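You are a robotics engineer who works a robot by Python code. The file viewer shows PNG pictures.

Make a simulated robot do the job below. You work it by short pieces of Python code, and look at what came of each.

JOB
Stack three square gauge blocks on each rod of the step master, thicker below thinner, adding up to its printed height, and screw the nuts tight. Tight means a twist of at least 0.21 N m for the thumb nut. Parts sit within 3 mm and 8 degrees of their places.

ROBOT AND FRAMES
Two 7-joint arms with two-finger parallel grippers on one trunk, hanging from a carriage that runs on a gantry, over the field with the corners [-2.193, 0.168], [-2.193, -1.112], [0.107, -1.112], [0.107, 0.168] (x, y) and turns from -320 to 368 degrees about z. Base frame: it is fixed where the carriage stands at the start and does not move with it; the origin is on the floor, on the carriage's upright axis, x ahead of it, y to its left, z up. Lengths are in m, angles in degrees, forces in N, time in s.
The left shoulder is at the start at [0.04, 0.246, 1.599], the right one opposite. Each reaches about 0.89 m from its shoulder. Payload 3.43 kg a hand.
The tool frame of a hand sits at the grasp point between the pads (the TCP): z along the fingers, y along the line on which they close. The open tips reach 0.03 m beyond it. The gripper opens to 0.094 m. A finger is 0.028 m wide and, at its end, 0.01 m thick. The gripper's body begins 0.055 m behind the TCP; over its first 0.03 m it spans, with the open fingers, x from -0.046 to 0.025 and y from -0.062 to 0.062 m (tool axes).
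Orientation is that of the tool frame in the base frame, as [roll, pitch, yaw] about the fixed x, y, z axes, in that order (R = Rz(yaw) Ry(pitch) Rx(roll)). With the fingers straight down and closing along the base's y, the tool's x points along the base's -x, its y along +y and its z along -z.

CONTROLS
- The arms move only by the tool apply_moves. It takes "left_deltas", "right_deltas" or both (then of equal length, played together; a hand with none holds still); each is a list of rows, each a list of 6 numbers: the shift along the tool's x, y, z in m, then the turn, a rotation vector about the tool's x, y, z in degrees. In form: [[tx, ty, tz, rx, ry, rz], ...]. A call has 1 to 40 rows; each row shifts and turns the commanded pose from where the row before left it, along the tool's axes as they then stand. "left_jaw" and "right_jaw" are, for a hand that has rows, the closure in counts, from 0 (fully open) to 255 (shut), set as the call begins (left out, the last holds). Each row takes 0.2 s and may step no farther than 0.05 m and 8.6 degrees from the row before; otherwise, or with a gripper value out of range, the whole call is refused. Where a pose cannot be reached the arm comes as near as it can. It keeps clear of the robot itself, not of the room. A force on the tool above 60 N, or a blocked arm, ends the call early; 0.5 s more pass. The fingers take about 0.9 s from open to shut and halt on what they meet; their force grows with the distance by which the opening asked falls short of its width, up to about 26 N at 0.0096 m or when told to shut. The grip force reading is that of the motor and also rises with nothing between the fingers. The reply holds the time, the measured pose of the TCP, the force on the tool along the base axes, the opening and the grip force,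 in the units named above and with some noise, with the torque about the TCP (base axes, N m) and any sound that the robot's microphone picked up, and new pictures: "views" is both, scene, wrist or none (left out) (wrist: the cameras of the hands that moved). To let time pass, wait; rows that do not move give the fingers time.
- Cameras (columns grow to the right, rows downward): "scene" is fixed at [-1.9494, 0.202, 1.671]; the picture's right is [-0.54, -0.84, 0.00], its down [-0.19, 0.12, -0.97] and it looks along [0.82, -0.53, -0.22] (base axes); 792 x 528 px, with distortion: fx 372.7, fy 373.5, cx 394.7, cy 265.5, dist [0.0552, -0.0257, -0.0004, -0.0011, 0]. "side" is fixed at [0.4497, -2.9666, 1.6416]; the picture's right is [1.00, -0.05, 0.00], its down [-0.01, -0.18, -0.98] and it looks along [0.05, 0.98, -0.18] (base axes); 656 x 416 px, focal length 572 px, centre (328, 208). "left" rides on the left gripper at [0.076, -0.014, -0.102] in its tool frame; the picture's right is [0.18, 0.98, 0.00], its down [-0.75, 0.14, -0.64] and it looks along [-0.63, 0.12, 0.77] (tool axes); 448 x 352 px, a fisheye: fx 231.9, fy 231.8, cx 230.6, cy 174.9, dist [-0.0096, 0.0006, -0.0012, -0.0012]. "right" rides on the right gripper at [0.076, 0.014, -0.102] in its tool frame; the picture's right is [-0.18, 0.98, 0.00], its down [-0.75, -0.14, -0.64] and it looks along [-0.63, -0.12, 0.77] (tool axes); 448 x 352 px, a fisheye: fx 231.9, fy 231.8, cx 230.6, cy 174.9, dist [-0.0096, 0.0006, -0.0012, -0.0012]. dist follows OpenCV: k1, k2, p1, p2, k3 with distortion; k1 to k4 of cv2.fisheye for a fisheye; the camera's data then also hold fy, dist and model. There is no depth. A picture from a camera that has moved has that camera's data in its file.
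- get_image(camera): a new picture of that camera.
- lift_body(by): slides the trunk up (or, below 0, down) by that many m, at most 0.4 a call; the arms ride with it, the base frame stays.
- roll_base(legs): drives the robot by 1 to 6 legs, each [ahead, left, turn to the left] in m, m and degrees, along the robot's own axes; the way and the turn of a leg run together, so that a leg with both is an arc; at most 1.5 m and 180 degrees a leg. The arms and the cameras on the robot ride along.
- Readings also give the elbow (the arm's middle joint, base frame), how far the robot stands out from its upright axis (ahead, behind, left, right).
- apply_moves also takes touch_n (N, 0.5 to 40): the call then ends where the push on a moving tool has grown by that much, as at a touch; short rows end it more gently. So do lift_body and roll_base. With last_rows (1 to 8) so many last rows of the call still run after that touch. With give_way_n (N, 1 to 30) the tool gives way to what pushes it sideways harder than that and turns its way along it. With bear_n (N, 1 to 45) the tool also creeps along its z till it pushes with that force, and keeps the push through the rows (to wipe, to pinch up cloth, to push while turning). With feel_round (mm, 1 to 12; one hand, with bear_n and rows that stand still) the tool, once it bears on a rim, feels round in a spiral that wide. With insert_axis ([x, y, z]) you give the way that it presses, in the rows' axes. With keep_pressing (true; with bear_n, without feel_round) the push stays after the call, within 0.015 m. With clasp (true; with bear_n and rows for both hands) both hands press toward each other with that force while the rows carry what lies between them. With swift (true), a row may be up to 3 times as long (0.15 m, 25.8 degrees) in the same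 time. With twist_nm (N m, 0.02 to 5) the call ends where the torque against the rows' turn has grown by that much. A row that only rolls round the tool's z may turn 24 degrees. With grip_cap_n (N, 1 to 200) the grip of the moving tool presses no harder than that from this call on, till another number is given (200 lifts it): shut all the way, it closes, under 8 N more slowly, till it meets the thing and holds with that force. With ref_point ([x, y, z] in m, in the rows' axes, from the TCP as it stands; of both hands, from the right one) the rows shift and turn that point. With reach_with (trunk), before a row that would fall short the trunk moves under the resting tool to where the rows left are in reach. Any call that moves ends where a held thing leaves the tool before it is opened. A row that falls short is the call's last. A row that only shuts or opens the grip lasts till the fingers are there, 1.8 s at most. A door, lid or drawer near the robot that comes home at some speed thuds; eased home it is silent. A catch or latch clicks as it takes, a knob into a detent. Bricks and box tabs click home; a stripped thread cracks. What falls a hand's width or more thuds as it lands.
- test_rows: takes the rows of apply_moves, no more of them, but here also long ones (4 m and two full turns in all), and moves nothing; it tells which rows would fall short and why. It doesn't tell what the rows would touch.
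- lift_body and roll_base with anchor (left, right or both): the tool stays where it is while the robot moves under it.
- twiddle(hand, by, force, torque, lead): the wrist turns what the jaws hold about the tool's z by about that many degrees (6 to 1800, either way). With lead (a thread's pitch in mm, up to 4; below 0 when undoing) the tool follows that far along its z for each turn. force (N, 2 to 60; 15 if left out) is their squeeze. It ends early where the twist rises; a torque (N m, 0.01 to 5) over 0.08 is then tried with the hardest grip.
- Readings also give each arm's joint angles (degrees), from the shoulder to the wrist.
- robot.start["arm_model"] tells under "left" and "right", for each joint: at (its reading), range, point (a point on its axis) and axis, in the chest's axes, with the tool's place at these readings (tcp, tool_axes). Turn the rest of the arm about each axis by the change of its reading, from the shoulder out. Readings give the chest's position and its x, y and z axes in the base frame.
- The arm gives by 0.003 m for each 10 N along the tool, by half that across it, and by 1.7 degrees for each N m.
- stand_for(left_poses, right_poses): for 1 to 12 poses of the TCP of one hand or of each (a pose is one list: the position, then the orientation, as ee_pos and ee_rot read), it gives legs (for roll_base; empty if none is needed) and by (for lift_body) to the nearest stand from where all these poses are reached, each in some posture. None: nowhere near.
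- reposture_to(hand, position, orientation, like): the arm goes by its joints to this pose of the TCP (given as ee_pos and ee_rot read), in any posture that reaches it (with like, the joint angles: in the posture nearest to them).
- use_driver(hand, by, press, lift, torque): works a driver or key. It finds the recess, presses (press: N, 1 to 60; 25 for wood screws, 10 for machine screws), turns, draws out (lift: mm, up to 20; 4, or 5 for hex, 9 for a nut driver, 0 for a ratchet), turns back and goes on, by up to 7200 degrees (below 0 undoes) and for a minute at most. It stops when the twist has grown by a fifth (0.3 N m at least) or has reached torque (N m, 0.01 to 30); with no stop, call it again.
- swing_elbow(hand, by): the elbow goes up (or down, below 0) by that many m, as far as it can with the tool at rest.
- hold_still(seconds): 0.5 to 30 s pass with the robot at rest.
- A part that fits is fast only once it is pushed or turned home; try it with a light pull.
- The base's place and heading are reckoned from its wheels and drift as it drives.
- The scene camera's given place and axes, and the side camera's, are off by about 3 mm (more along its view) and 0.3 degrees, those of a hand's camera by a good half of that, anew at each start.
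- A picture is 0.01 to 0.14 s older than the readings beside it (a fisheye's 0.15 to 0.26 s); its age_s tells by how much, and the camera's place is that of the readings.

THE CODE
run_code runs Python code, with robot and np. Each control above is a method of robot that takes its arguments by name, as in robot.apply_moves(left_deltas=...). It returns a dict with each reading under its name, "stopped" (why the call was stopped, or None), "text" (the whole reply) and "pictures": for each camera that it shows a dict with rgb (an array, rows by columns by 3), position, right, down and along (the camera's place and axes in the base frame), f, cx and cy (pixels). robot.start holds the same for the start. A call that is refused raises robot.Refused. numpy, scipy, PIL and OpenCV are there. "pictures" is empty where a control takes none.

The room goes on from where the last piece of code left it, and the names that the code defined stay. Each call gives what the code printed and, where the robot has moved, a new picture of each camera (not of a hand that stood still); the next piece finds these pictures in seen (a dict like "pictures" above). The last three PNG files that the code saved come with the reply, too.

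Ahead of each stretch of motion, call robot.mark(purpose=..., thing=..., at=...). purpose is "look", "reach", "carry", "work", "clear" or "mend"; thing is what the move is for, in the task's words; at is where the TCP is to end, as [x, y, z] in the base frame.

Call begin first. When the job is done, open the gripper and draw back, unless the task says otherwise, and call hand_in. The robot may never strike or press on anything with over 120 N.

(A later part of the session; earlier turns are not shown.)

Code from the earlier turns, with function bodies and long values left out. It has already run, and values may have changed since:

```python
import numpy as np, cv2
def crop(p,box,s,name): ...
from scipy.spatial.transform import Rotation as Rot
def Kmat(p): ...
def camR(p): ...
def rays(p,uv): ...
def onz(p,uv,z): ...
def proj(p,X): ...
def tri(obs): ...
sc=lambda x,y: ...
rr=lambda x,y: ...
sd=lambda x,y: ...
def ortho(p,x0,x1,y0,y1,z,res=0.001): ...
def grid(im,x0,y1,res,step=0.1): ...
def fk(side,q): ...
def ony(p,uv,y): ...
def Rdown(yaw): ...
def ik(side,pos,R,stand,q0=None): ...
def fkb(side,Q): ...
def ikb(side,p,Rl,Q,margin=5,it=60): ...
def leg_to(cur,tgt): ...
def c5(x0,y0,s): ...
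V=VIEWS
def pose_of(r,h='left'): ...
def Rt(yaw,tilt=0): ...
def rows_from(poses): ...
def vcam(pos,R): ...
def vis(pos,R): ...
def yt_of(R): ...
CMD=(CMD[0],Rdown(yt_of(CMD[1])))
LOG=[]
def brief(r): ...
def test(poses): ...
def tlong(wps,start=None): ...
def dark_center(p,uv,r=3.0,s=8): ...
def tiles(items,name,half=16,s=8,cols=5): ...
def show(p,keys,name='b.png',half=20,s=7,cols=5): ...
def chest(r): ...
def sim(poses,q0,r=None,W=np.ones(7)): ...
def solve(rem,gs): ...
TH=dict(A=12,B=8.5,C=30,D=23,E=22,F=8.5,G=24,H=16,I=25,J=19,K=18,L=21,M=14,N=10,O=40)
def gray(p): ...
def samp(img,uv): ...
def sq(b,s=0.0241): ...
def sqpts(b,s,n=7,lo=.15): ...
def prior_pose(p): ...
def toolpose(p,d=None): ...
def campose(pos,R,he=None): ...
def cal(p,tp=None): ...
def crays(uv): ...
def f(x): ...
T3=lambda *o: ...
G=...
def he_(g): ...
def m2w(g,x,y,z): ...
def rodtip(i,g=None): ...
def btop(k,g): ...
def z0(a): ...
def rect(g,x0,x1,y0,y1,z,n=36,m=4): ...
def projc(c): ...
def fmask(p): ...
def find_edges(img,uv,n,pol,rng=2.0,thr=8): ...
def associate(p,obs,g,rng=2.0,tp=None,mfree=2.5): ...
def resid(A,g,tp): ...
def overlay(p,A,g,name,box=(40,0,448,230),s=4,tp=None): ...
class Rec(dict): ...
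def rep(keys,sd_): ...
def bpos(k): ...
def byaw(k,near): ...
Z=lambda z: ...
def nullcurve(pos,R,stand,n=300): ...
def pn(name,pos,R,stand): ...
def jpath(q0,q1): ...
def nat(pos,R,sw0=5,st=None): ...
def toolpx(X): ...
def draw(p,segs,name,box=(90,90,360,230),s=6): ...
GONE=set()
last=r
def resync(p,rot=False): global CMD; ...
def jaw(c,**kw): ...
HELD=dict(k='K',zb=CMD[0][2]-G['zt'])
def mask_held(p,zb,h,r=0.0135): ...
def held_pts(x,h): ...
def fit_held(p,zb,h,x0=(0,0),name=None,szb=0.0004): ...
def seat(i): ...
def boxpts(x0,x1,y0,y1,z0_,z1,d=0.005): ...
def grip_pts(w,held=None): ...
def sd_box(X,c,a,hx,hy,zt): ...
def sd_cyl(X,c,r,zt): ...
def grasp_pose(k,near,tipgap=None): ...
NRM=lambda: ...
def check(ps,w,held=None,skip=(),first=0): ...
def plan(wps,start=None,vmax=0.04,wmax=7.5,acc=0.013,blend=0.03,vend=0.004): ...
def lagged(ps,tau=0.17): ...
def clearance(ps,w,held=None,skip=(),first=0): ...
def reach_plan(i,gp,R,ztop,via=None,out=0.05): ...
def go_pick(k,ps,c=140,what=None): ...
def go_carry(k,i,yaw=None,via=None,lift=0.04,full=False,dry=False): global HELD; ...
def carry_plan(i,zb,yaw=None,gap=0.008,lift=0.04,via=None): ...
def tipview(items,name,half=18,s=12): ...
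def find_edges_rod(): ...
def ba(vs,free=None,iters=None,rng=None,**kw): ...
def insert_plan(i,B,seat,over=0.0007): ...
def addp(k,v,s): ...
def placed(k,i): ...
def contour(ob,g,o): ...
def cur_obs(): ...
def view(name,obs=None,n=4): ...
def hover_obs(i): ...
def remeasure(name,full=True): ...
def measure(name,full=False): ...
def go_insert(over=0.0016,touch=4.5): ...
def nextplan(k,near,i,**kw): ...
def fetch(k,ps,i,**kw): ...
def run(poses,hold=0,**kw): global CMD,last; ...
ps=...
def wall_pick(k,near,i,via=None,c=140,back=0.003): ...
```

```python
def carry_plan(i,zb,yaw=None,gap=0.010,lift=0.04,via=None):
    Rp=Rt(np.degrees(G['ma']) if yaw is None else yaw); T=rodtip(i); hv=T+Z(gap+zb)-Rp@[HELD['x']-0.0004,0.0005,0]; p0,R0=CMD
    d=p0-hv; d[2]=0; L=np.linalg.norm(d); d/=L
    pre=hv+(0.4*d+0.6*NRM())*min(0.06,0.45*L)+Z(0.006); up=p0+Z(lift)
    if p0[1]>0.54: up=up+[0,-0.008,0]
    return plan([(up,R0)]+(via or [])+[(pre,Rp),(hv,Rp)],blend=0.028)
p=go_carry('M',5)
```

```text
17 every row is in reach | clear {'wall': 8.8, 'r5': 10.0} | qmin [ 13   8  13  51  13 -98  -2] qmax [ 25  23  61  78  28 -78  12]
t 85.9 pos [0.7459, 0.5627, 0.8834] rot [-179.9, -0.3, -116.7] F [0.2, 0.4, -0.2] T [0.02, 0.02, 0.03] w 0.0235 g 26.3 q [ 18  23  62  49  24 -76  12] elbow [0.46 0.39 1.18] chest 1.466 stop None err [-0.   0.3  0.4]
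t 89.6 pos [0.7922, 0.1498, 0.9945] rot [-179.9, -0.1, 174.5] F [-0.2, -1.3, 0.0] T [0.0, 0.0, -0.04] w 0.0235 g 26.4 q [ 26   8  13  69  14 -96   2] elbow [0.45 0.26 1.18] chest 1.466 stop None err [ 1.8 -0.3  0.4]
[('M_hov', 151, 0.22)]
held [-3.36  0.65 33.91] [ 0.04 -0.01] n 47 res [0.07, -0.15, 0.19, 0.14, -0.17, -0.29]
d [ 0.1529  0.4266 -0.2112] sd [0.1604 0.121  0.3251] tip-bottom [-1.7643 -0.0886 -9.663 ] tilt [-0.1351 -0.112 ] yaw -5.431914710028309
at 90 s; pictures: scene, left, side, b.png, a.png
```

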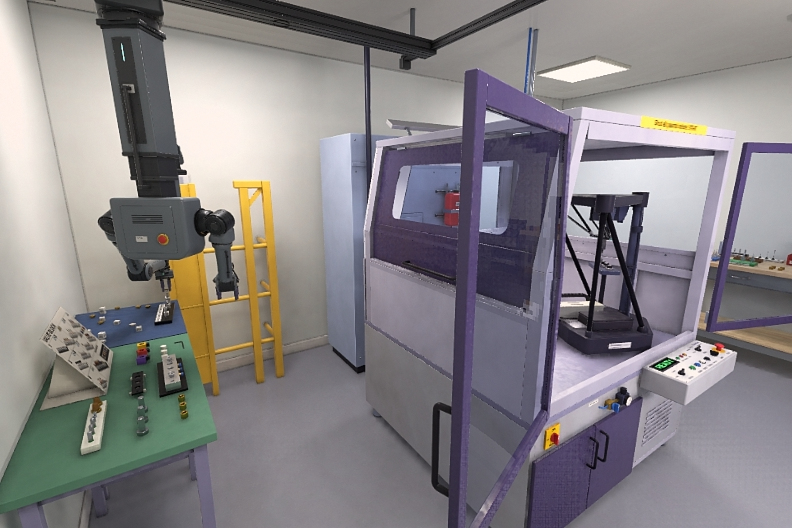

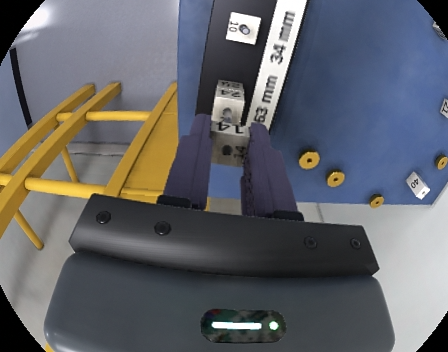

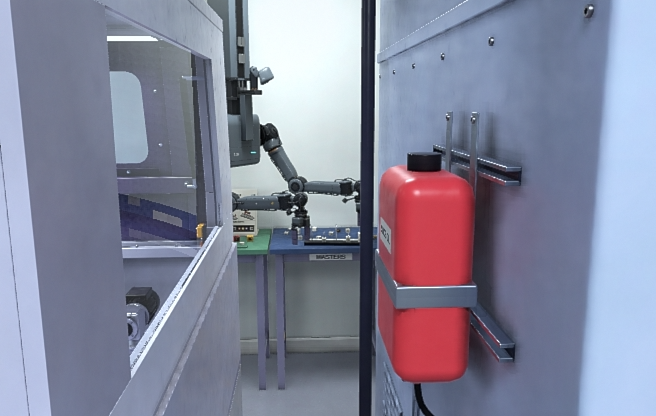

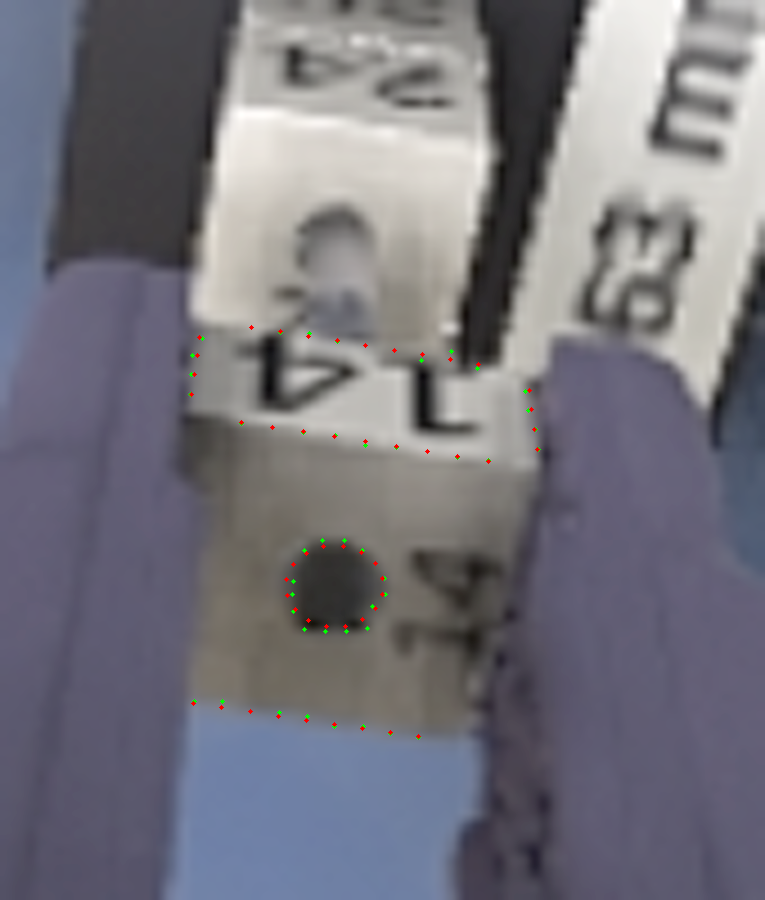

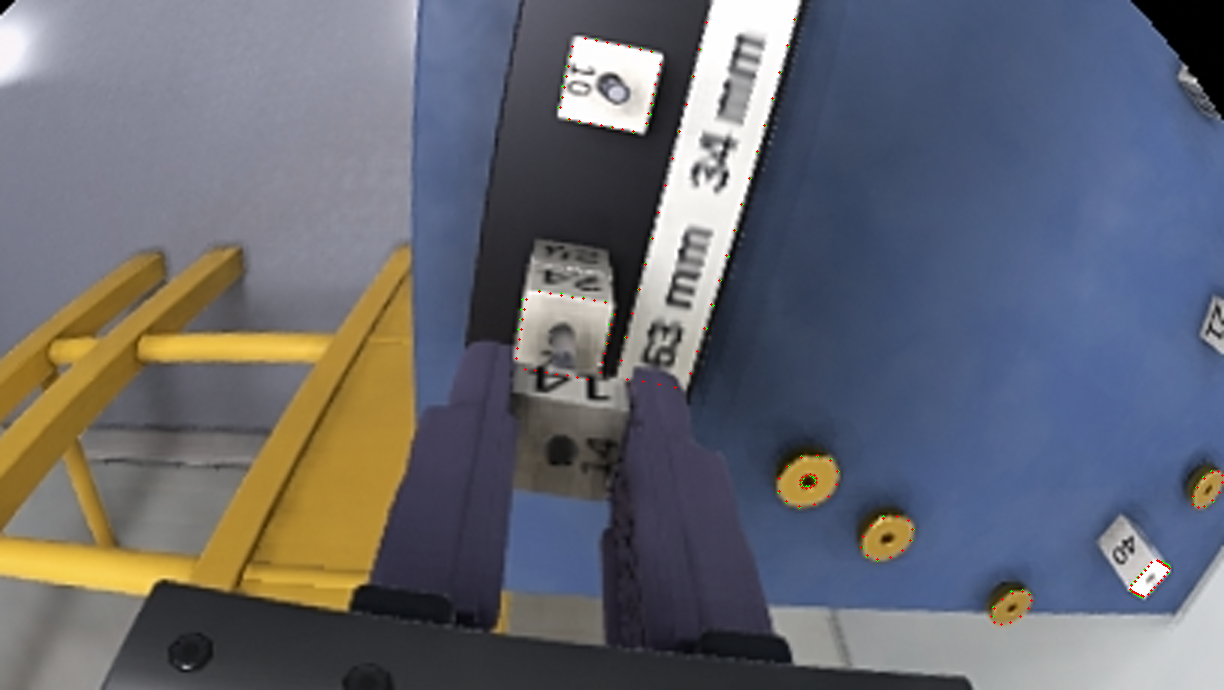

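```python
if go_insert():
    gp,R=grasp_pose('O',-10); print(gp,yt_of(R)); hvO=gp.copy(); hvO[2]=1.025
    p0,R0=CMD; up=p0.copy(); up[2]=rodtip(5)[2]+0.05
    ps=plan([(up,R0),(up+NRM()*0.05+Z(.008),R0),(hvO,R)],blend=0.022); ok=check(ps,0.042)
    R3=Rt(np.degrees(G['ma']))
    print(tlong([(up,R0),(hvO,R),(rodtip(3)+Z(.064),R3),(rodtip(3)+Z(-.045),R3)]))
```

```text
clear {'s5': 2.3} tip to palm 57
t 91.3 pos [0.7905, 0.1476, 0.9834] rot [-179.9, -0.1, 174.5] F [-0.2, 0.5, -0.1] T [0.01, 0.0, 0.0] w 0.0235 g 26.2 q [ 26   8  14  68  13 -95   2] elbow [0.45 0.26 1.17] chest 1.466 stop stopped in row 6 (left hand): the force on the tool changed by as much  err [-0.1 -2.4 30.8]
bottom above seat mm 29.25 xy off [-0.1104 -1.4329]
at 91 s; pictures: scene, left, side, b.png
```

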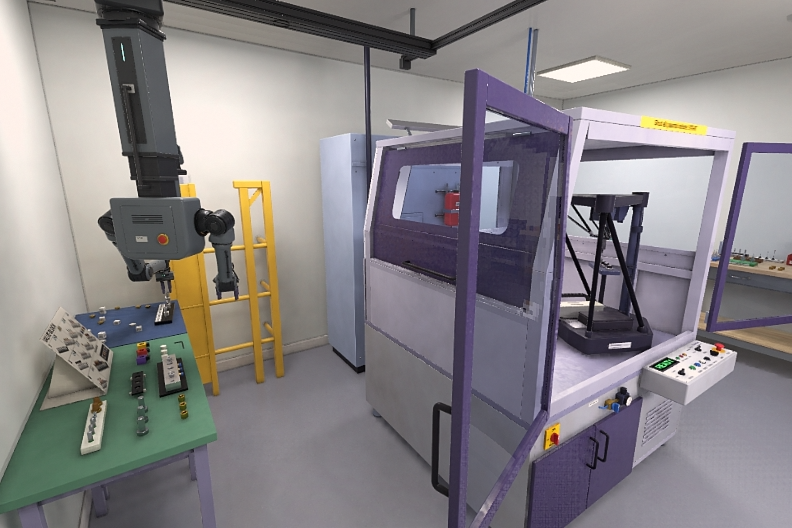

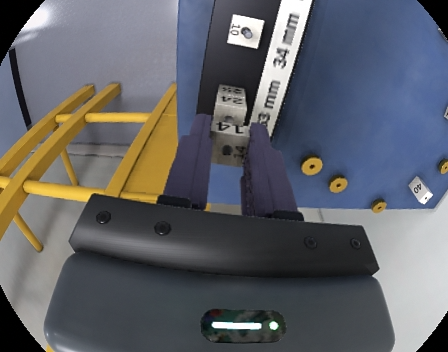

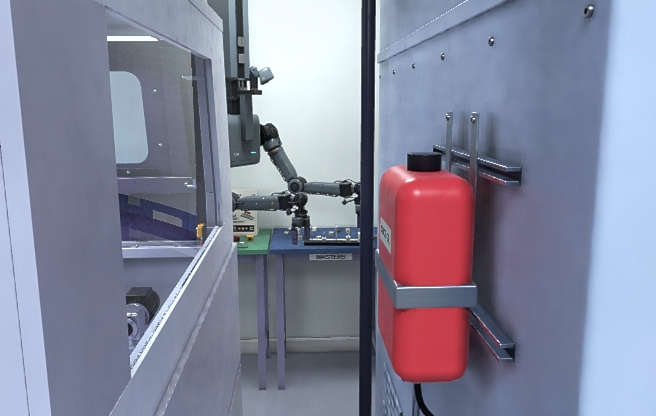

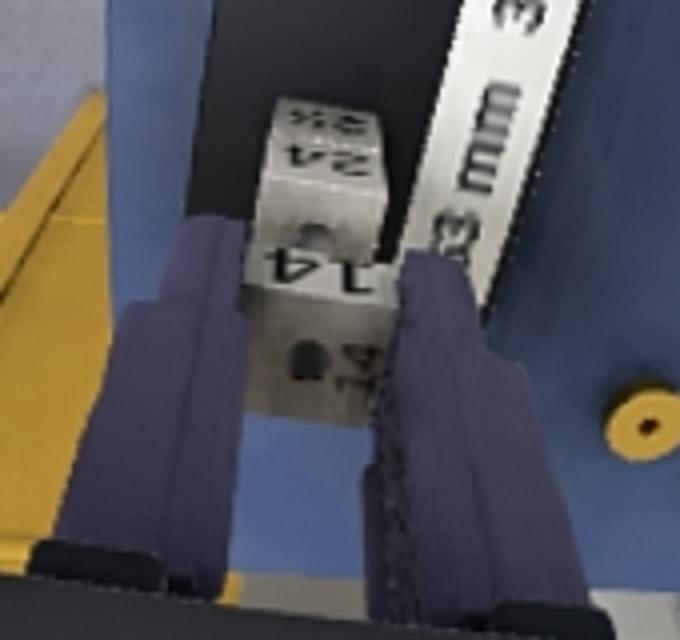

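```python
def insert_plan(i,B,seat,over=0.0007):
    d=rodtip(i)-B; p0,R=CMD; gap=-d[2]; tot=B[2]-seat+over
    zs=[max(gap-0.0045,0.0007),max(gap-0.002,0.0015)] if gap>0.002 else [-0.0003,0.0007]
    while zs[-1]<min(gap+0.003,tot-0.003): zs.append(zs[-1]+0.0017)
    rem=tot-0.003-zs[-1]
    if rem>0:
        n=int(np.ceil(rem/0.005)); z_=zs[-1]; zs+=[z_+rem*(j+1)/n for j in range(n)]
    zs=[z for z in zs if z<tot-0.002]+[tot-0.0017,tot-0.0008,tot]
    return [CMD]+[(p0+[d[0],d[1],-z],R) for z in zs]
def planO():
    global hvO,gpO
    gpO,R=grasp_pose('O',-10); hvO=gpO.copy(); hvO[2]=1.025
    p0,R0=CMD; up=p0.copy(); up[2]=rodtip(5)[2]+0.05
    ps=plan([(up,R0),(up+NRM()*0.05+Z(.008),R0),(hvO,R)],blend=0.022); ok=check(ps,0.042)
    R3=Rt(np.degrees(G['ma']))
    print(tlong([(up,R0),(hvO,R),(rodtip(3)+Z(.07),R3),(rodtip(3)+Z(-.045),R3)])); return ps,ok
robot.mark(purpose='carry',thing='14 mm gauge block to the 63 mm rod',at=np.r_[rodtip(5)[:2],seat(5)+HELD['zb']].tolist())
if go_insert(): ps,ok=planO()
```

```text
clear {'s5': 2.3} tip to palm 57
t 94.0 pos [0.7917, 0.1507, 0.9551] rot [-179.8, 0.1, 174.5] F [3.0, -0.1, 0.2] T [0.01, -0.08, 0.02] w 0.0235 g 26.7 q [ 26   7  15  63  13 -90   2] elbow [0.45 0.26 1.18] chest 1.466 stop None err [1.1 0.7 2.5]
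bottom above seat mm -0.24 xy off [0.431  0.2996]
15 every row is in reach | clear {'s5': 8.8, 'r5': 14.3} | qmin [ 23   7  14  33  -4 -99 -28] qmax [ 38  38  39  74  13 -84   2]
left hand would fall short: row 3, 4 (row 3: the arm would meet the robot's body; short by 0.212 m and 6.0 degrees; another posture of the arm reaches the last pose; with reach_with the robot looks for a place from which the rows are in reach)
at 94 s; pictures: scene, left, side, b.png
```

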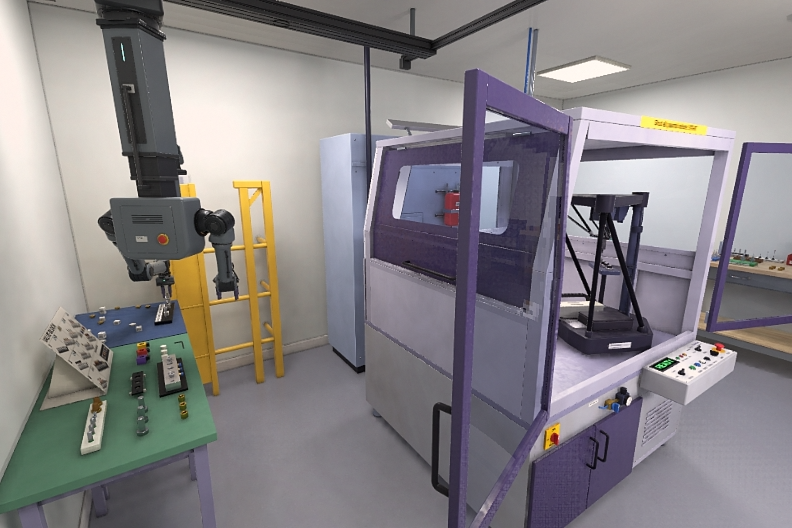

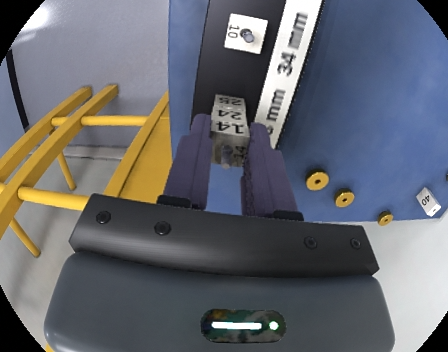

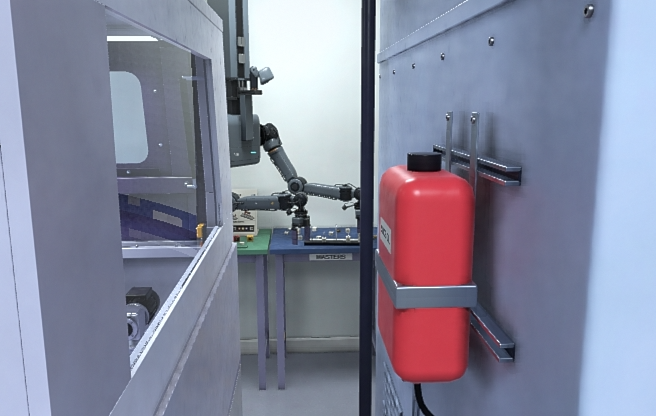

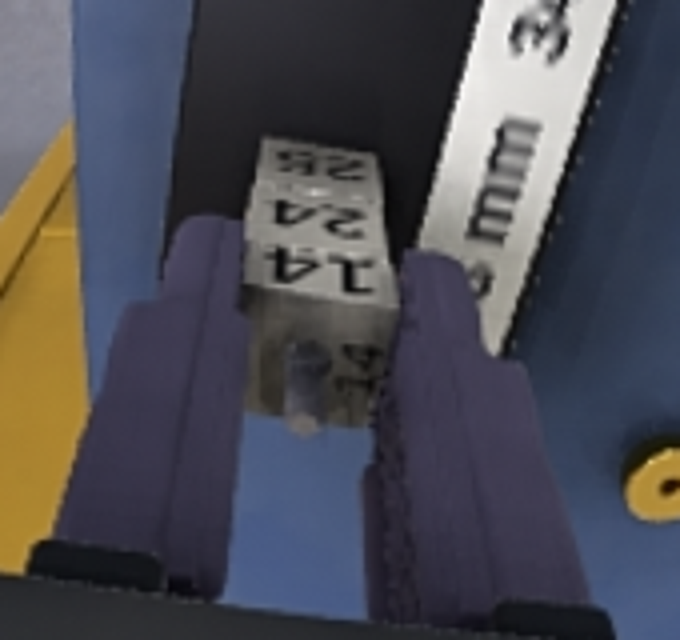

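```python
p0,R0=CMD; up=p0.copy(); up[2]=rodtip(5)[2]+0.05; R3=Rt(np.degrees(G['ma'])); RO=Rt(byaw('O',-10))
for dz in(0.04,0.06):
    T=rodtip(3)-Z(dz); E_,RE=grasp_pose('E',0); J_,RJ=grasp_pose('J',-10)
    print(dz,tlong([(up,R0),(hvO,RO),(T+Z(.075)+NRM()*.05,R3),(T+Z(.06),R3),(T+Z(-.043),R3),(T+Z(.05),R3),(T+Z(.05)+NRM()*.05,R3),(E_+Z(.04-dz),RE),(E_-Z(dz),RE),(E_+Z(.04-dz),RE),(T+Z(.06)+NRM()*.05,R3),(T+Z(.05),R3),(J_+Z(.04-dz),RJ),(J_-Z(dz),RJ),(T+Z(.06)+NRM()*.05,R3)]))
```

```text
0.04 left hand would fall short: row 3, 4, 5, 6, 8, 9, 10, 11 (row 3: the arm would meet the robot's body; short by 0.157 m and 5.0 degrees; another posture of the arm reaches the last pose; with reach_with the robot looks for a place from which the rows are in reach)
0.06 every row is in reach
at 94 s; pictures: scene, side
```

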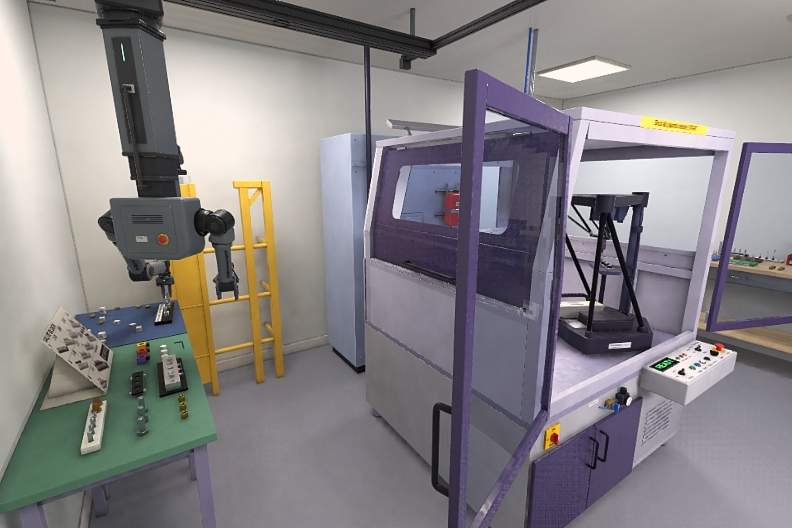

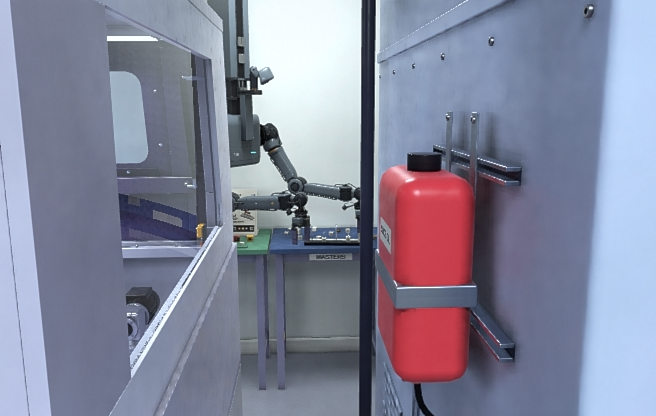

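```python
hvO[2]=1.015; ps=plan([(up,R0),(up+NRM()*0.05+Z(.006),R0),(hvO,RO)],blend=0.022)
def lift(by,**kw):
    global CMD,last
    r=robot.lift_body(by=by,**kw); last=r; print(brief(r)[:260]); CMD=(pose_of(r)[0],CMD[1]); return r
if check(ps,0.042):
    robot.mark(purpose='clear',thing='gauge block on its rod',at=CMD[0].tolist()); jaw(140)
    robot.mark(purpose='reach',thing='40 mm gauge block',at=gpO.tolist()); run(ps)
    p=view('O_over'); ba(['O_over'],free=[]); tp=toolpose(p); off=tp[0]-gpO; print('off',off*1000)
    if np.abs(off[:2]).max()<0.004:
        lift(-float(off[2]))
        p=view('O_pick'); ba(['O_pick'],free=[]); ba(list(V),verbose=False); tp=toolpose(p); print('d',p['d'][:3]*1000,'in tool',tp[1].T@(bpos('O')+Z(G['zt'])-tp[0])*1000,yt_of(tp[1]),byaw('O',-10)); overlay(p,p['A'],G,'a.png',s=3)
```

```text
15 every row is in reach | clear {'s5': 8.8, 'r5': 14.0} | qmin [ 23   7  14  29  -4 -99 -28] qmax [ 39  39  39  74  13 -82   2]
t 94.8 pos [0.7893, 0.1501, 0.953] rot [-179.8, 0.1, 174.5] F [-0.4, 0.5, 0.0] T [0.0, 0.0, 0.03] w 0.0426 g 0.0 q [ 26   7  15  63  13 -90   2] elbow [0.45 0.26 1.17] chest 1.466 stop None err [-1.7 -0.2 -0.9]
t 98.1 pos [0.8946, 0.4875, 1.0133] rot [-179.8, -0.2, 163.9] F [0.1, 0.5, -0.8] T [0.01, 0.0, -0.01] w 0.0426 g 0.1 q [ 39  39  37  29  -4 -82 -28] elbow [0.56 0.4  1.29] chest 1.466 stop None err [-2.2 -1.2 -1.7]
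[('O_over', 110, 0.27)]
off [ -0.784    0.9679 111.0653]
t 99.9 pos [0.8957, 0.4889, 0.9024] rot [-179.8, -0.2, 163.9] F [-0.1, -0.1, -0.7] T [0.01, 0.02, 0.01] w 0.0426 g 0.1 q [ 39  39  37  29  -4 -82 -28] elbow [0.56 0.4  1.17] chest 1.353 stop None
[('O_pick', 108, 0.25)]
d [-0.1253 -0.3425  0.615 ] in tool [-1.0395  0.3392 53.9195] -16.03715911633961 -16.771025672515407
at 100 s; pictures: scene, right, left, side, a.png
```

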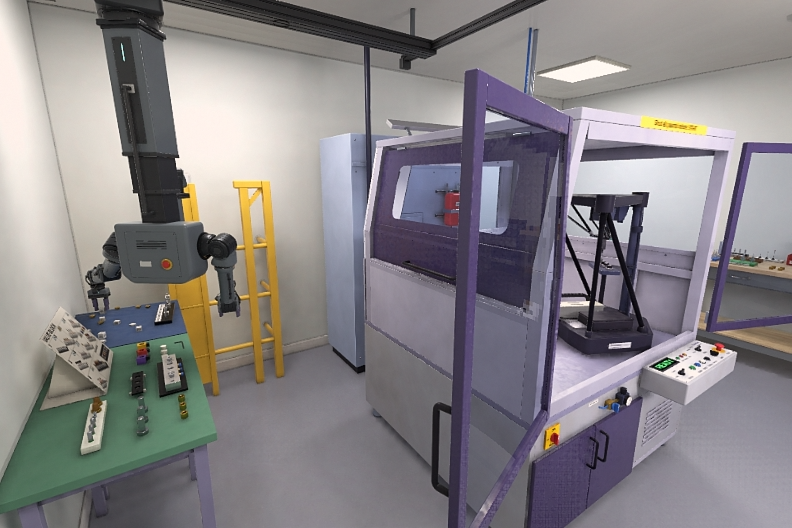

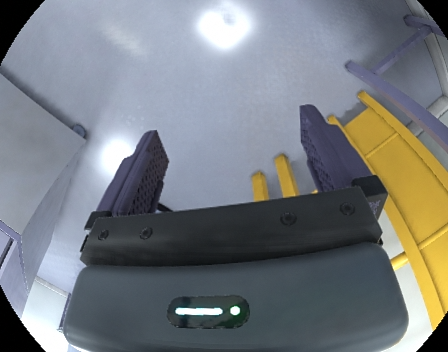

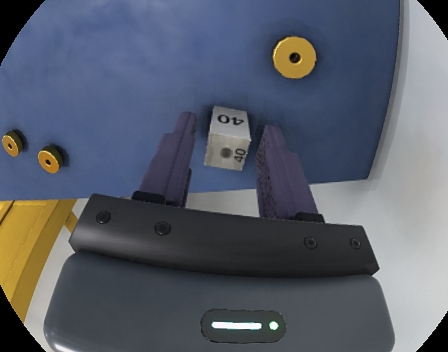

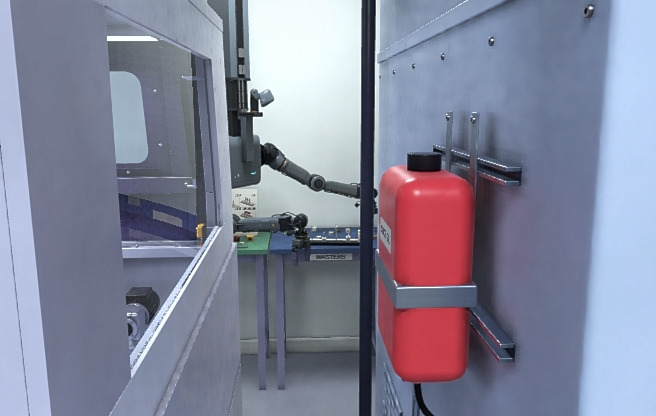

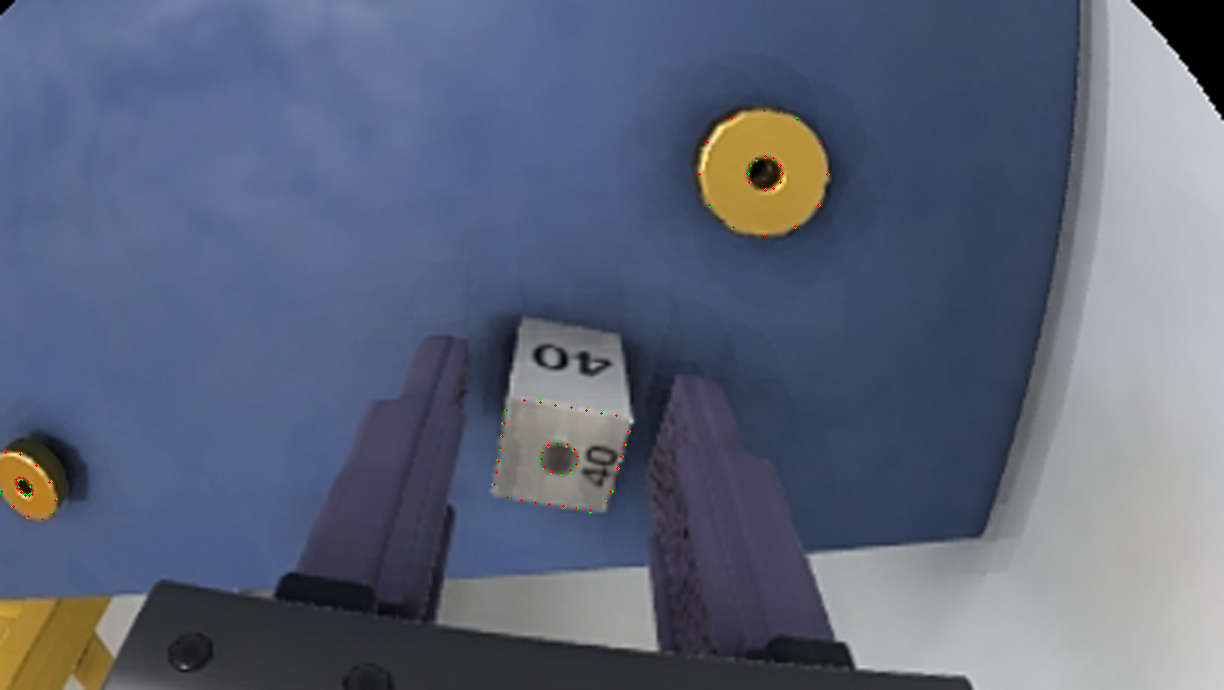

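```python
def carry_plan(i,zb,yaw=None,gap=0.006,lift=0.04,via=None):
    Rp=Rt(np.degrees(G['ma']) if yaw is None else yaw); T=rodtip(i); hv=T+Z(gap+zb)-Rp@[HELD['x']-0.0004,0.0005,0]; p0,R0=CMD
    d=p0-hv; d[2]=0; L=np.linalg.norm(d); d/=L
    pre=hv+(0.4*d+0.6*NRM())*min(0.06,0.45*L)+Z(0.012); up=p0+Z(lift)
    if p0[1]>0.54: up=up+[0,-0.008,0]
    return plan(([(up,R0)] if lift else [])+(via or [])+[(pre,Rp),(hv+Z(0.013),Rp),(hv,Rp)],blend=0.028)
def hold_init(k,i,h=None):
    global HELD
    p=V[k+'_pick']; resync(p); tp=toolpose(p); b=tp[1].T@(bpos(k)+Z(G['zt'])-tp[0]); HELD=dict(k=k,zb=b[2],x=b[0],h=h or TH[k]/1000,i=i); return b
b=hold_init('O',3)
robot.mark(purpose='reach',thing='40 mm gauge block',at=CMD[0].tolist()); jaw(255); GONE.add('O')
robot.mark(purpose='carry',thing='40 mm gauge block to the 81 mm rod',at=np.r_[rodtip(3)[:2],seat(3)+b[2]].tolist())
c0=CMD[0].copy(); lift(0.178); CMD=(c0+Z(0.178),CMD[1])
ps=carry_plan(3,b[2],lift=0)
if check(ps,0.024,(b[2],.04)): run(ps); p=measure('O_hov',True)
```

```text
t 101.1 pos [0.8954, 0.4887, 0.9019] rot [-179.8, -0.2, 163.9] F [-0.3, -0.6, 0.1] T [0.01, 0.01, 0.02] w 0.0239 g 25.9 q [ 39  39  37  29  -4 -82 -28] elbow [0.55 0.4  1.17] chest 1.353 stop None err [ 0.2  0.3 -1.1]
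t 104.0 pos [0.8971, 0.4886, 1.08] rot [-179.8, -0.2, 163.9] F [-0.5, 0.3, -1.4] T [-0.03, 0.0, 0.0] w 0.0239 g 26.1 q [ 39  39  37  29  -4 -82 -28] elbow [0.55 0.4  1.36] chest 1.530 stop None
16 every row is in reach | clear {'r3': 6.0} | qmin [   2    2   10   36   -4 -101  -27] qmax [ 36  36  42  98  12 -85   9]
t 107.3 pos [0.6556, 0.1629, 1.0277] rot [179.9, -0.2, 174.3] F [0.3, 0.4, -0.6] T [-0.04, 0.01, 0.0] w 0.0239 g 26.2 q [  3   2  10  95  12 -99   9] elbow [0.33 0.31 1.19] chest 1.530 stop None err [-1.1 -0.8 -0.3]
[('O_hov', 182, 0.19)]
[('v0', 483, 0.21), ('v1', 311, 0.19), ('v2', 420, 0.21), ('v3', 295, 0.21), ('v4', 196, 0.14), ('k0', 163, 0.21), ('k1', 167, 0.24), ('k2', 327, 0.15), ('k3', 274, 0.19), ('k4', 274, 0.16), ('H_pick', 226, 0.23), ('H_hov', 177, 0.16), ('H_seat', 149, 0.19), ('N_pick', 150, 0.28), ('N_hov', 151, 0.17), ('N_seat', 123, 0.17), ('I_pick', 274, 0.26), ('I_hov', 136, 0.15), ('I_seat', 95, 0.13), ('G_pick', 226, 0.25), ('G_hov', 156, 0.16), ('G_seat', 128, 0.19), ('M_pick', 115, 0.21), ('M_hov', 151, 0.2), ('M_seat', 136, 0.17), ('O_over', 110, 0.22), ('O_pick', 109, 0.21), ('O_hov', 182, 0.18)]
held [-1.16  0.64 53.71] [-0.14  0.  ] n 47 res [0.01, 0.19, -0.05, -0.31, -0.1, 0.1]
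d [0.2834 0.4091 0.5459] sd [0.2975 0.2342 0.3918] tip-bottom [ 0.9874  0.3527 -6.3436] tilt [-0.3171  0.1197] yaw -5.5984628353362496
at 107 s; pictures: scene, right, left, side, b.png, a.png
```

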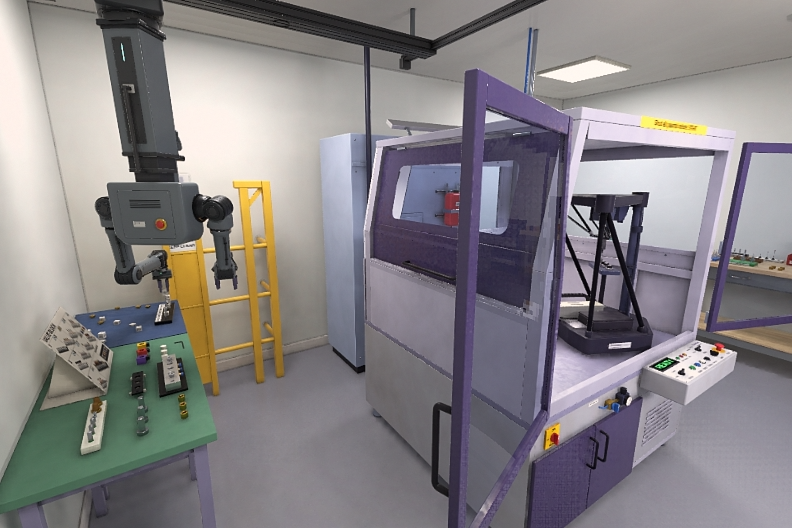

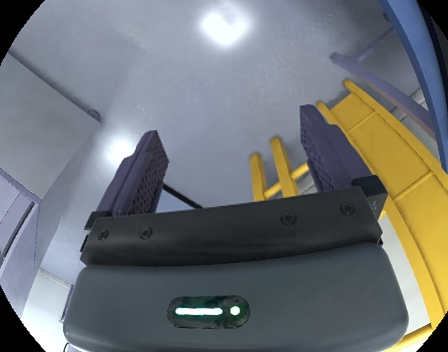

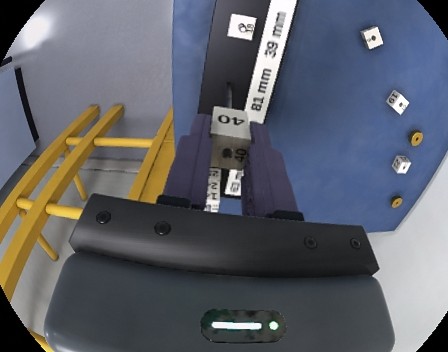

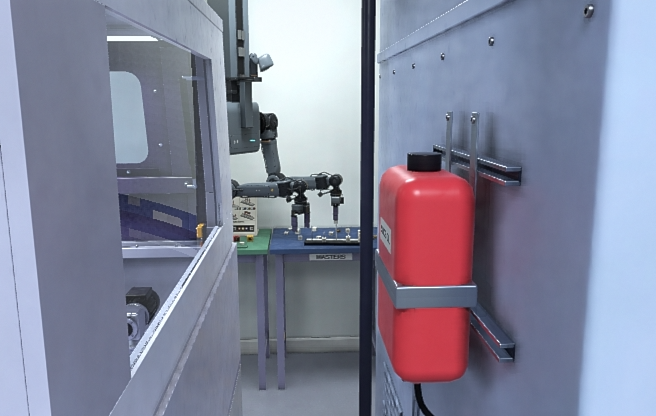

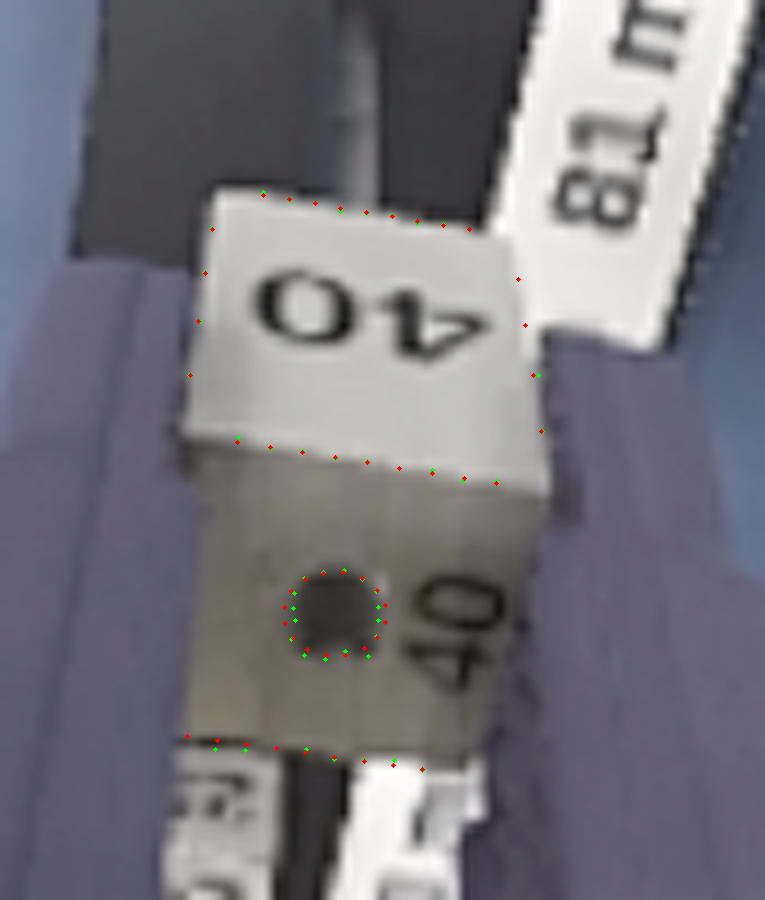

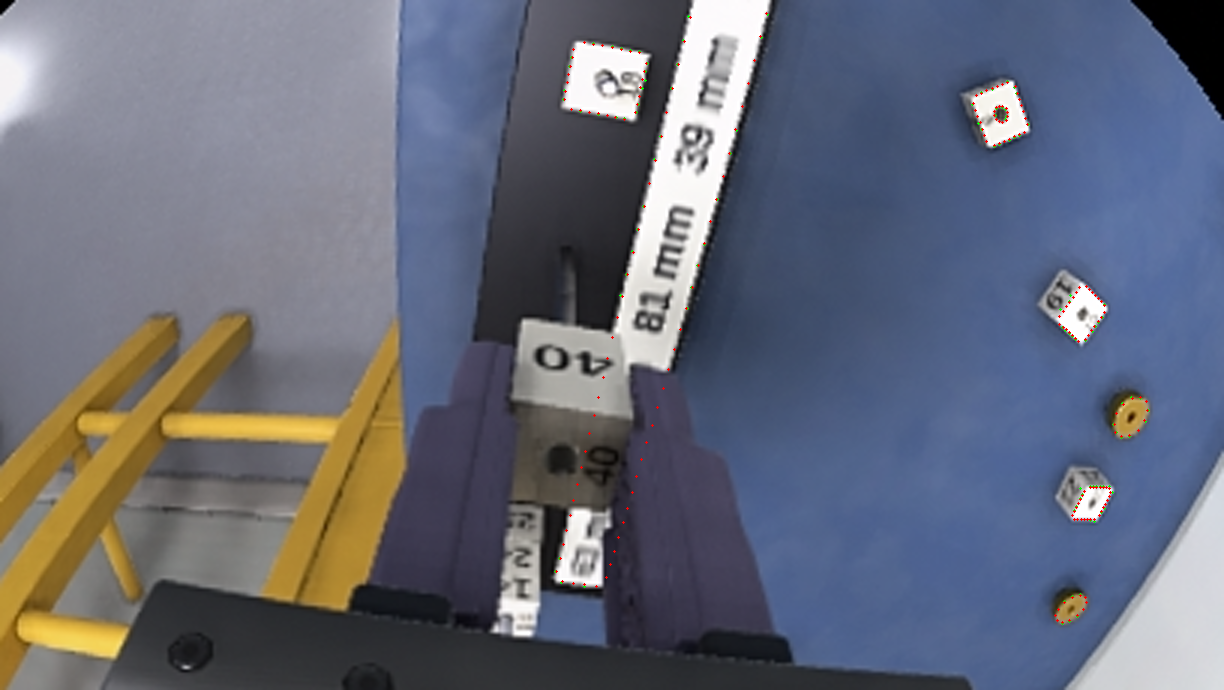

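```python
if go_insert(touch=6): ps,ok=nextplan('E',0,3)
```

```text
clear {} tip to palm 10
t 113.4 pos [0.6576, 0.1625, 0.9246] rot [180.0, -0.2, 174.3] F [-0.3, 0.6, 0.4] T [-0.02, 0.02, -0.01] w 0.0239 g 26.4 q [  5   0  14  77  10 -82   7] elbow [0.33 0.29 1.2 ] chest 1.530 stop stopped in row 27 (left hand): the force on the tool changed by as m err [ 0.4 -1.   1.4]
bottom above seat mm 0.1 xy off [ 0.8831 -0.6256]
17 every row is in reach | clear {'s3': 7.9, 'E': 8.1, 'r3': 11.9} | qmin [-28 -19  11  79   5 -97  -6] qmax [  5   2  29 111  12 -70   8]
at 113 s; pictures: scene, left, side, b.png
```

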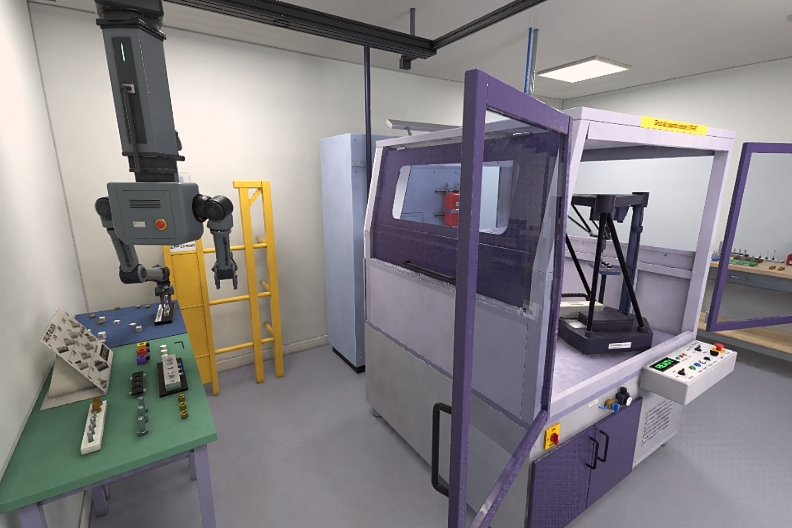

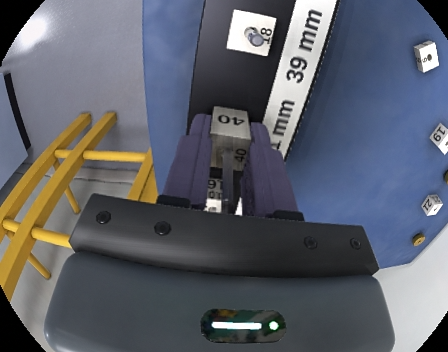

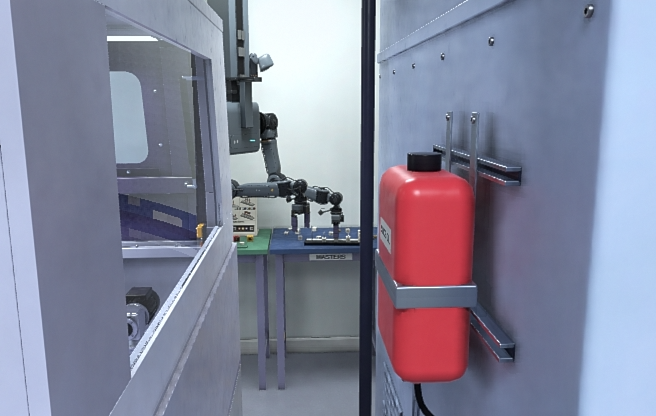

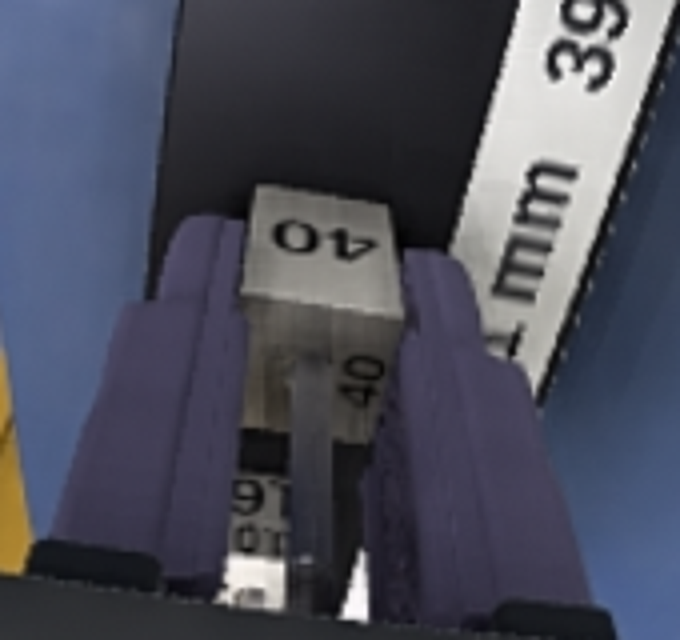

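```python
def fake(x,y,h,z): return {'chest position':[x,y,z],'chest axes':Rot.from_euler('z',h,degrees=True).as_matrix().T}
R3=Rt(np.degrees(G['ma']))
seq=[('E',0,3),('J',-10,3),('C',-10,1),('D',-10,1),('L',0,1),('A',-10,2),('F',20,2),('B',48,4)]
def evalstand(st,seq=seq,verbose=True):
    r=fake(*st); pos=rodtip(3)+Z(.05); q=nat(pos,R3,2,st); cur=(pos,R3); out=[]
    for k,near,i in seq:
        gp,R=grasp_pose(k,near); T=rodtip(i)
        w=[(gp+Z(.04),R),(gp,R)]; w2=[(gp+Z(.04),R),(T+Z(.058)+NRM()*.05,R3),(T+Z(.055),R3),(T+Z(0.0),R3),(T+Z(.048),R3)]
        ps=plan(w,start=cur); o=sim(ps,q,r); qa=o[-1][0]; c_,Rc=chest(r); e1=np.linalg.norm(Rc@fk('left',qa)[0]+c_-gp)
        ps2=plan(w2,start=ps[-1]); o2=sim(ps2,qa,r); q=o2[-1][0]; cur=ps2[-1]; Q=np.array([a for a,b in o+o2]); E=np.array([b for a,b in o+o2])
        out.append('%s q2 %d q4 %d-%d q5 %d..%d q6 %d e%d ey%.2f'%(k,Q[:,1].min(),Q[:,3].min(),Q[:,3].max(),Q[:,4].min(),Q[:,4].max(),Q[:,5].min(),e1*1000,E[:,1].max()))
    print(st); print('   '+'\n   '.join(out))
for st in[(0.103,0.163,-8,1.5),(0.103,0.163,-14,1.5),(0.103,0.163,-18,1.51),(0.103,0.163,-12,1.47)]: evalstand(st)
```

```text
(0.103, 0.163, -8, 1.5)
   E q2 -7 q4 60-99 q5 -39..-29 q6 -98 e0 ey0.45
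   J q2 -7 q4 55-72 q5 -47..-31 q6 -97 e0 ey0.46
   C q2 -11 q4 67-105 q5 -64..-34 q6 -104 e0 ey0.45
   D q2 -12 q4 72-98 q5 -66..-47 q6 -105 e0 ey0.50
   L q2 -10 q4 2-101 q5 -53..11 q6 -103 e166 ey0.46
   A q2 -9 q4 72-113 q5 -18..2 q6 -100 e0 ey0.42
   F q2 -5 q4 72-86 q5 1..15 q6 -94 e0 ey0.39
   B q2 -23 q4 24-120 q5 -84..9 q6 -93 e0 ey0.61
(0.103, 0.163, -14, 1.5)
   E q2 -5 q4 68-104 q5 27..32 q6 -99 e0 ey0.41
   J q2 -5 q4 67-81 q5 10..29 q6 -99 e0 ey0.39
   C q2 -12 q4 75-112 q5 13..31 q6 -103 e0 ey0.44
   D q2 -2 q4 82-106 q5 8..32 q6 -103 e0 ey0.42
   L q2 1 q4 14-102 q5 8..49 q6 -105 e0 ey0.43
   A q2 -23 q4 73-115 q5 23..51 q6 -103 e12 ey0.46
   F q2 -11 q4 72-85 q5 49..62 q6 -96 e0 ey0.37
   B q2 -19 q4 25-105 q5 31..66 q6 -95 e0 ey0.42
(0.103, 0.163, -18, 1.51)
   E q2 -8 q4 70-104 q5 32..39 q6 -99 e0 ey0.40
   J q2 -4 q4 68-82 q5 15..36 q6 -99 e0 ey0.38
   C q2 -16 q4 77-112 q5 17..40 q6 -102 e0 ey0.44
   D q2 -4 q4 82-107 q5 13..41 q6 -102 e0 ey0.43
   L q2 1 q4 22-105 q5 14..45 q6 -103 e0 ey0.43
   A q2 -23 q4 77-115 q5 8..45 q6 -101 e24 ey0.44
   F q2 -9 q4 77-89 q5 36..48 q6 -95 e0 ey0.37
   B q2 -20 q4 36-107 q5 25..46 q6 -93 e0 ey0.40
(0.103, 0.163, -12, 1.47)
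   E q2 -5 q4 71-108 q5 21..25 q6 -103 e0 ey0.43
   J q2 -5 q4 72-84 q5 7..22 q6 -103 e0 ey0.40
   C q2 -9 q4 78-116 q5 10..22 q6 -107 e0 ey0.44
   D q2 -1 q4 87-109 q5 5..22 q6 -107 e0 ey0.42
   L q2 2 q4 31-107 q5 8..23 q6 -107 e0 ey0.42
   A q2 -18 q4 80-120 q5 12..28 q6 -106 e0 ey0.45
   F q2 -3 q4 80-92 q5 28..42 q6 -100 e0 ey0.40
   B q2 -16 q4 37-112 q5 21..43 q6 -99 e0 ey0.44
at 113 s; pictures: none, as the robot has not moved
```

```python
def evalstand(st,seq,q5=None):
    r=fake(*st); pos=rodtip(3)+Z(.05); sw,Q,E=nullcurve(pos,R3,st); q=Q[np.argmin(np.abs(Q[:,4]-10)+np.abs(sw))]; cur=(pos,R3); out=[]
    for k,near,i in seq:
        gp,R=grasp_pose(k,near); T=rodtip(i)
        w=[(gp+Z(.04),R),(gp,R)]; w2=[(gp+Z(.04),R),(T+Z(.058)+NRM()*.05,R3),(T+Z(.055),R3),(T+Z(-0.02),R3),(T+Z(.048),R3)] if k!='B' else [(gp+Z(.08),R)]
        ps=plan(w,start=cur); o=sim(ps,q,r); qa=o[-1][0]; c_,Rc=chest(r); e1=np.linalg.norm(Rc@fk('left',qa)[0]+c_-gp)
        ps2=plan(w2,start=ps[-1]); o2=sim(ps2,qa,r); q=o2[-1][0]; cur=ps2[-1]; Q=np.array([a for a,b in o+o2]); E=np.array([b for a,b in o+o2])
        out.append('%s q2 %d q4 %d-%d q5 %d..%d q6 %d e%d ey%.2f'%(k,Q[:,1].min(),Q[:,3].min(),Q[:,3].max(),Q[:,4].min(),Q[:,4].max(),Q[:,5].min(),e1*1000,E[:,1].max()))
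    print(st); print('   '+'\n   '.join(out))
seq=[('E',0,3),('J',-10,3),('C',-10,1),('D',-10,1),('A',-10,2),('F',20,2),('B',48,4)]
for st in[(0.103,0.163,0,1.53),(0.103,0.163,5,1.51),(0.06,0.163,-5,1.53),(0.03,0.163,-10,1.53),(0.0,0.163,-15,1.53)]: evalstand(st,seq)
```

```text
(0.103, 0.163, 0, 1.53)
   E q2 -16 q4 36-91 q5 8..11 q6 -90 e0 ey0.41
   J q2 -16 q4 36-61 q5 -6..10 q6 -88 e0 ey0.42
   C q2 -13 q4 54-99 q5 -10..11 q6 -96 e0 ey0.41
   D q2 -5 q4 65-92 q5 -14..11 q6 -96 e0 ey0.45
   A q2 -13 q4 51-104 q5 -10..12 q6 -94 e0 ey0.42
   F q2 -13 q4 50-72 q5 10..24 q6 -87 e0 ey0.37
   B q2 -10 q4 65-103 q5 13..19 q6 -87 e0 ey0.40
(0.103, 0.163, 5, 1.51)
   E q2 -21 q4 31-91 q5 8..11 q6 -92 e0 ey0.41
   J q2 -21 q4 31-58 q5 -6..10 q6 -89 e0 ey0.42
   C q2 -17 q4 50-99 q5 -7..11 q6 -99 e0 ey0.41
   D q2 -7 q4 65-91 q5 -13..11 q6 -99 e0 ey0.45
   A q2 -16 q4 49-106 q5 -6..12 q6 -97 e0 ey0.42
   F q2 -16 q4 49-70 q5 11..26 q6 -89 e0 ey0.37
   B q2 -13 q4 64-104 q5 14..22 q6 -91 e0 ey0.41
(0.06, 0.163, -5, 1.53)
   E q2 -15 q4 21-87 q5 7..12 q6 -88 e0 ey0.40
   J q2 -15 q4 21-54 q5 -5..12 q6 -86 e0 ey0.41
   C q2 -12 q4 46-95 q5 -6..15 q6 -96 e0 ey0.41
   D q2 -6 q4 60-88 q5 -11..15 q6 -96 e0 ey0.45
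   A q2 -12 q4 43-102 q5 -6..15 q6 -94 e0 ey0.41
   F q2 -12 q4 43-66 q5 13..27 q6 -86 e0 ey0.36
   B q2 -10 q4 60-100 q5 16..23 q6 -88 e0 ey0.39
(0.03, 0.163, -10, 1.53)
   E q2 -11 q4 2-112 q5 -84..84 q6 -88 e0 ey0.60
   J q2 138 q4 73-103 q5 -36..-11 q6 4 e239 ey0.52
   C q2 147 q4 77-102 q5 -38..-4 q6 -11 e284 ey0.53
   D q2 147 q4 82-96 q5 -38..0 q6 -5 e302 ey0.53
   A q2 147 q4 85-110 q5 -37..-1 q6 -22 e296 ey0.53
   F q2 147 q4 84-90 q5 -45..-27 q6 -11 e416 ey0.52
   B q2 120 q4 85-103 q5 -32..0 q6 -22 e394 ey0.71
(0.0, 0.163, -15, 1.53)
   E q2 -7 q4 2-115 q5 -84..9 q6 -87 e0 ey0.60
   J q2 117 q4 41-94 q5 -84..84 q6 -115 e721 ey0.66
   C q2 147 q4 65-98 q5 39..84 q6 -115 e262 ey0.56
   D q2 145 q4 56-98 q5 39..84 q6 -115 e370 ey0.56
   A q2 -23 q4 32-144 q5 -78..84 q6 -112 e67 ey0.57
   F q2 -22 q4 30-60 q5 29..41 q6 10 e0 ey0.30
   B q2 -23 q4 51-93 q5 37..46 q6 -17 e0 ey0.38
at 113 s; pictures: none, as the robot has not moved
```

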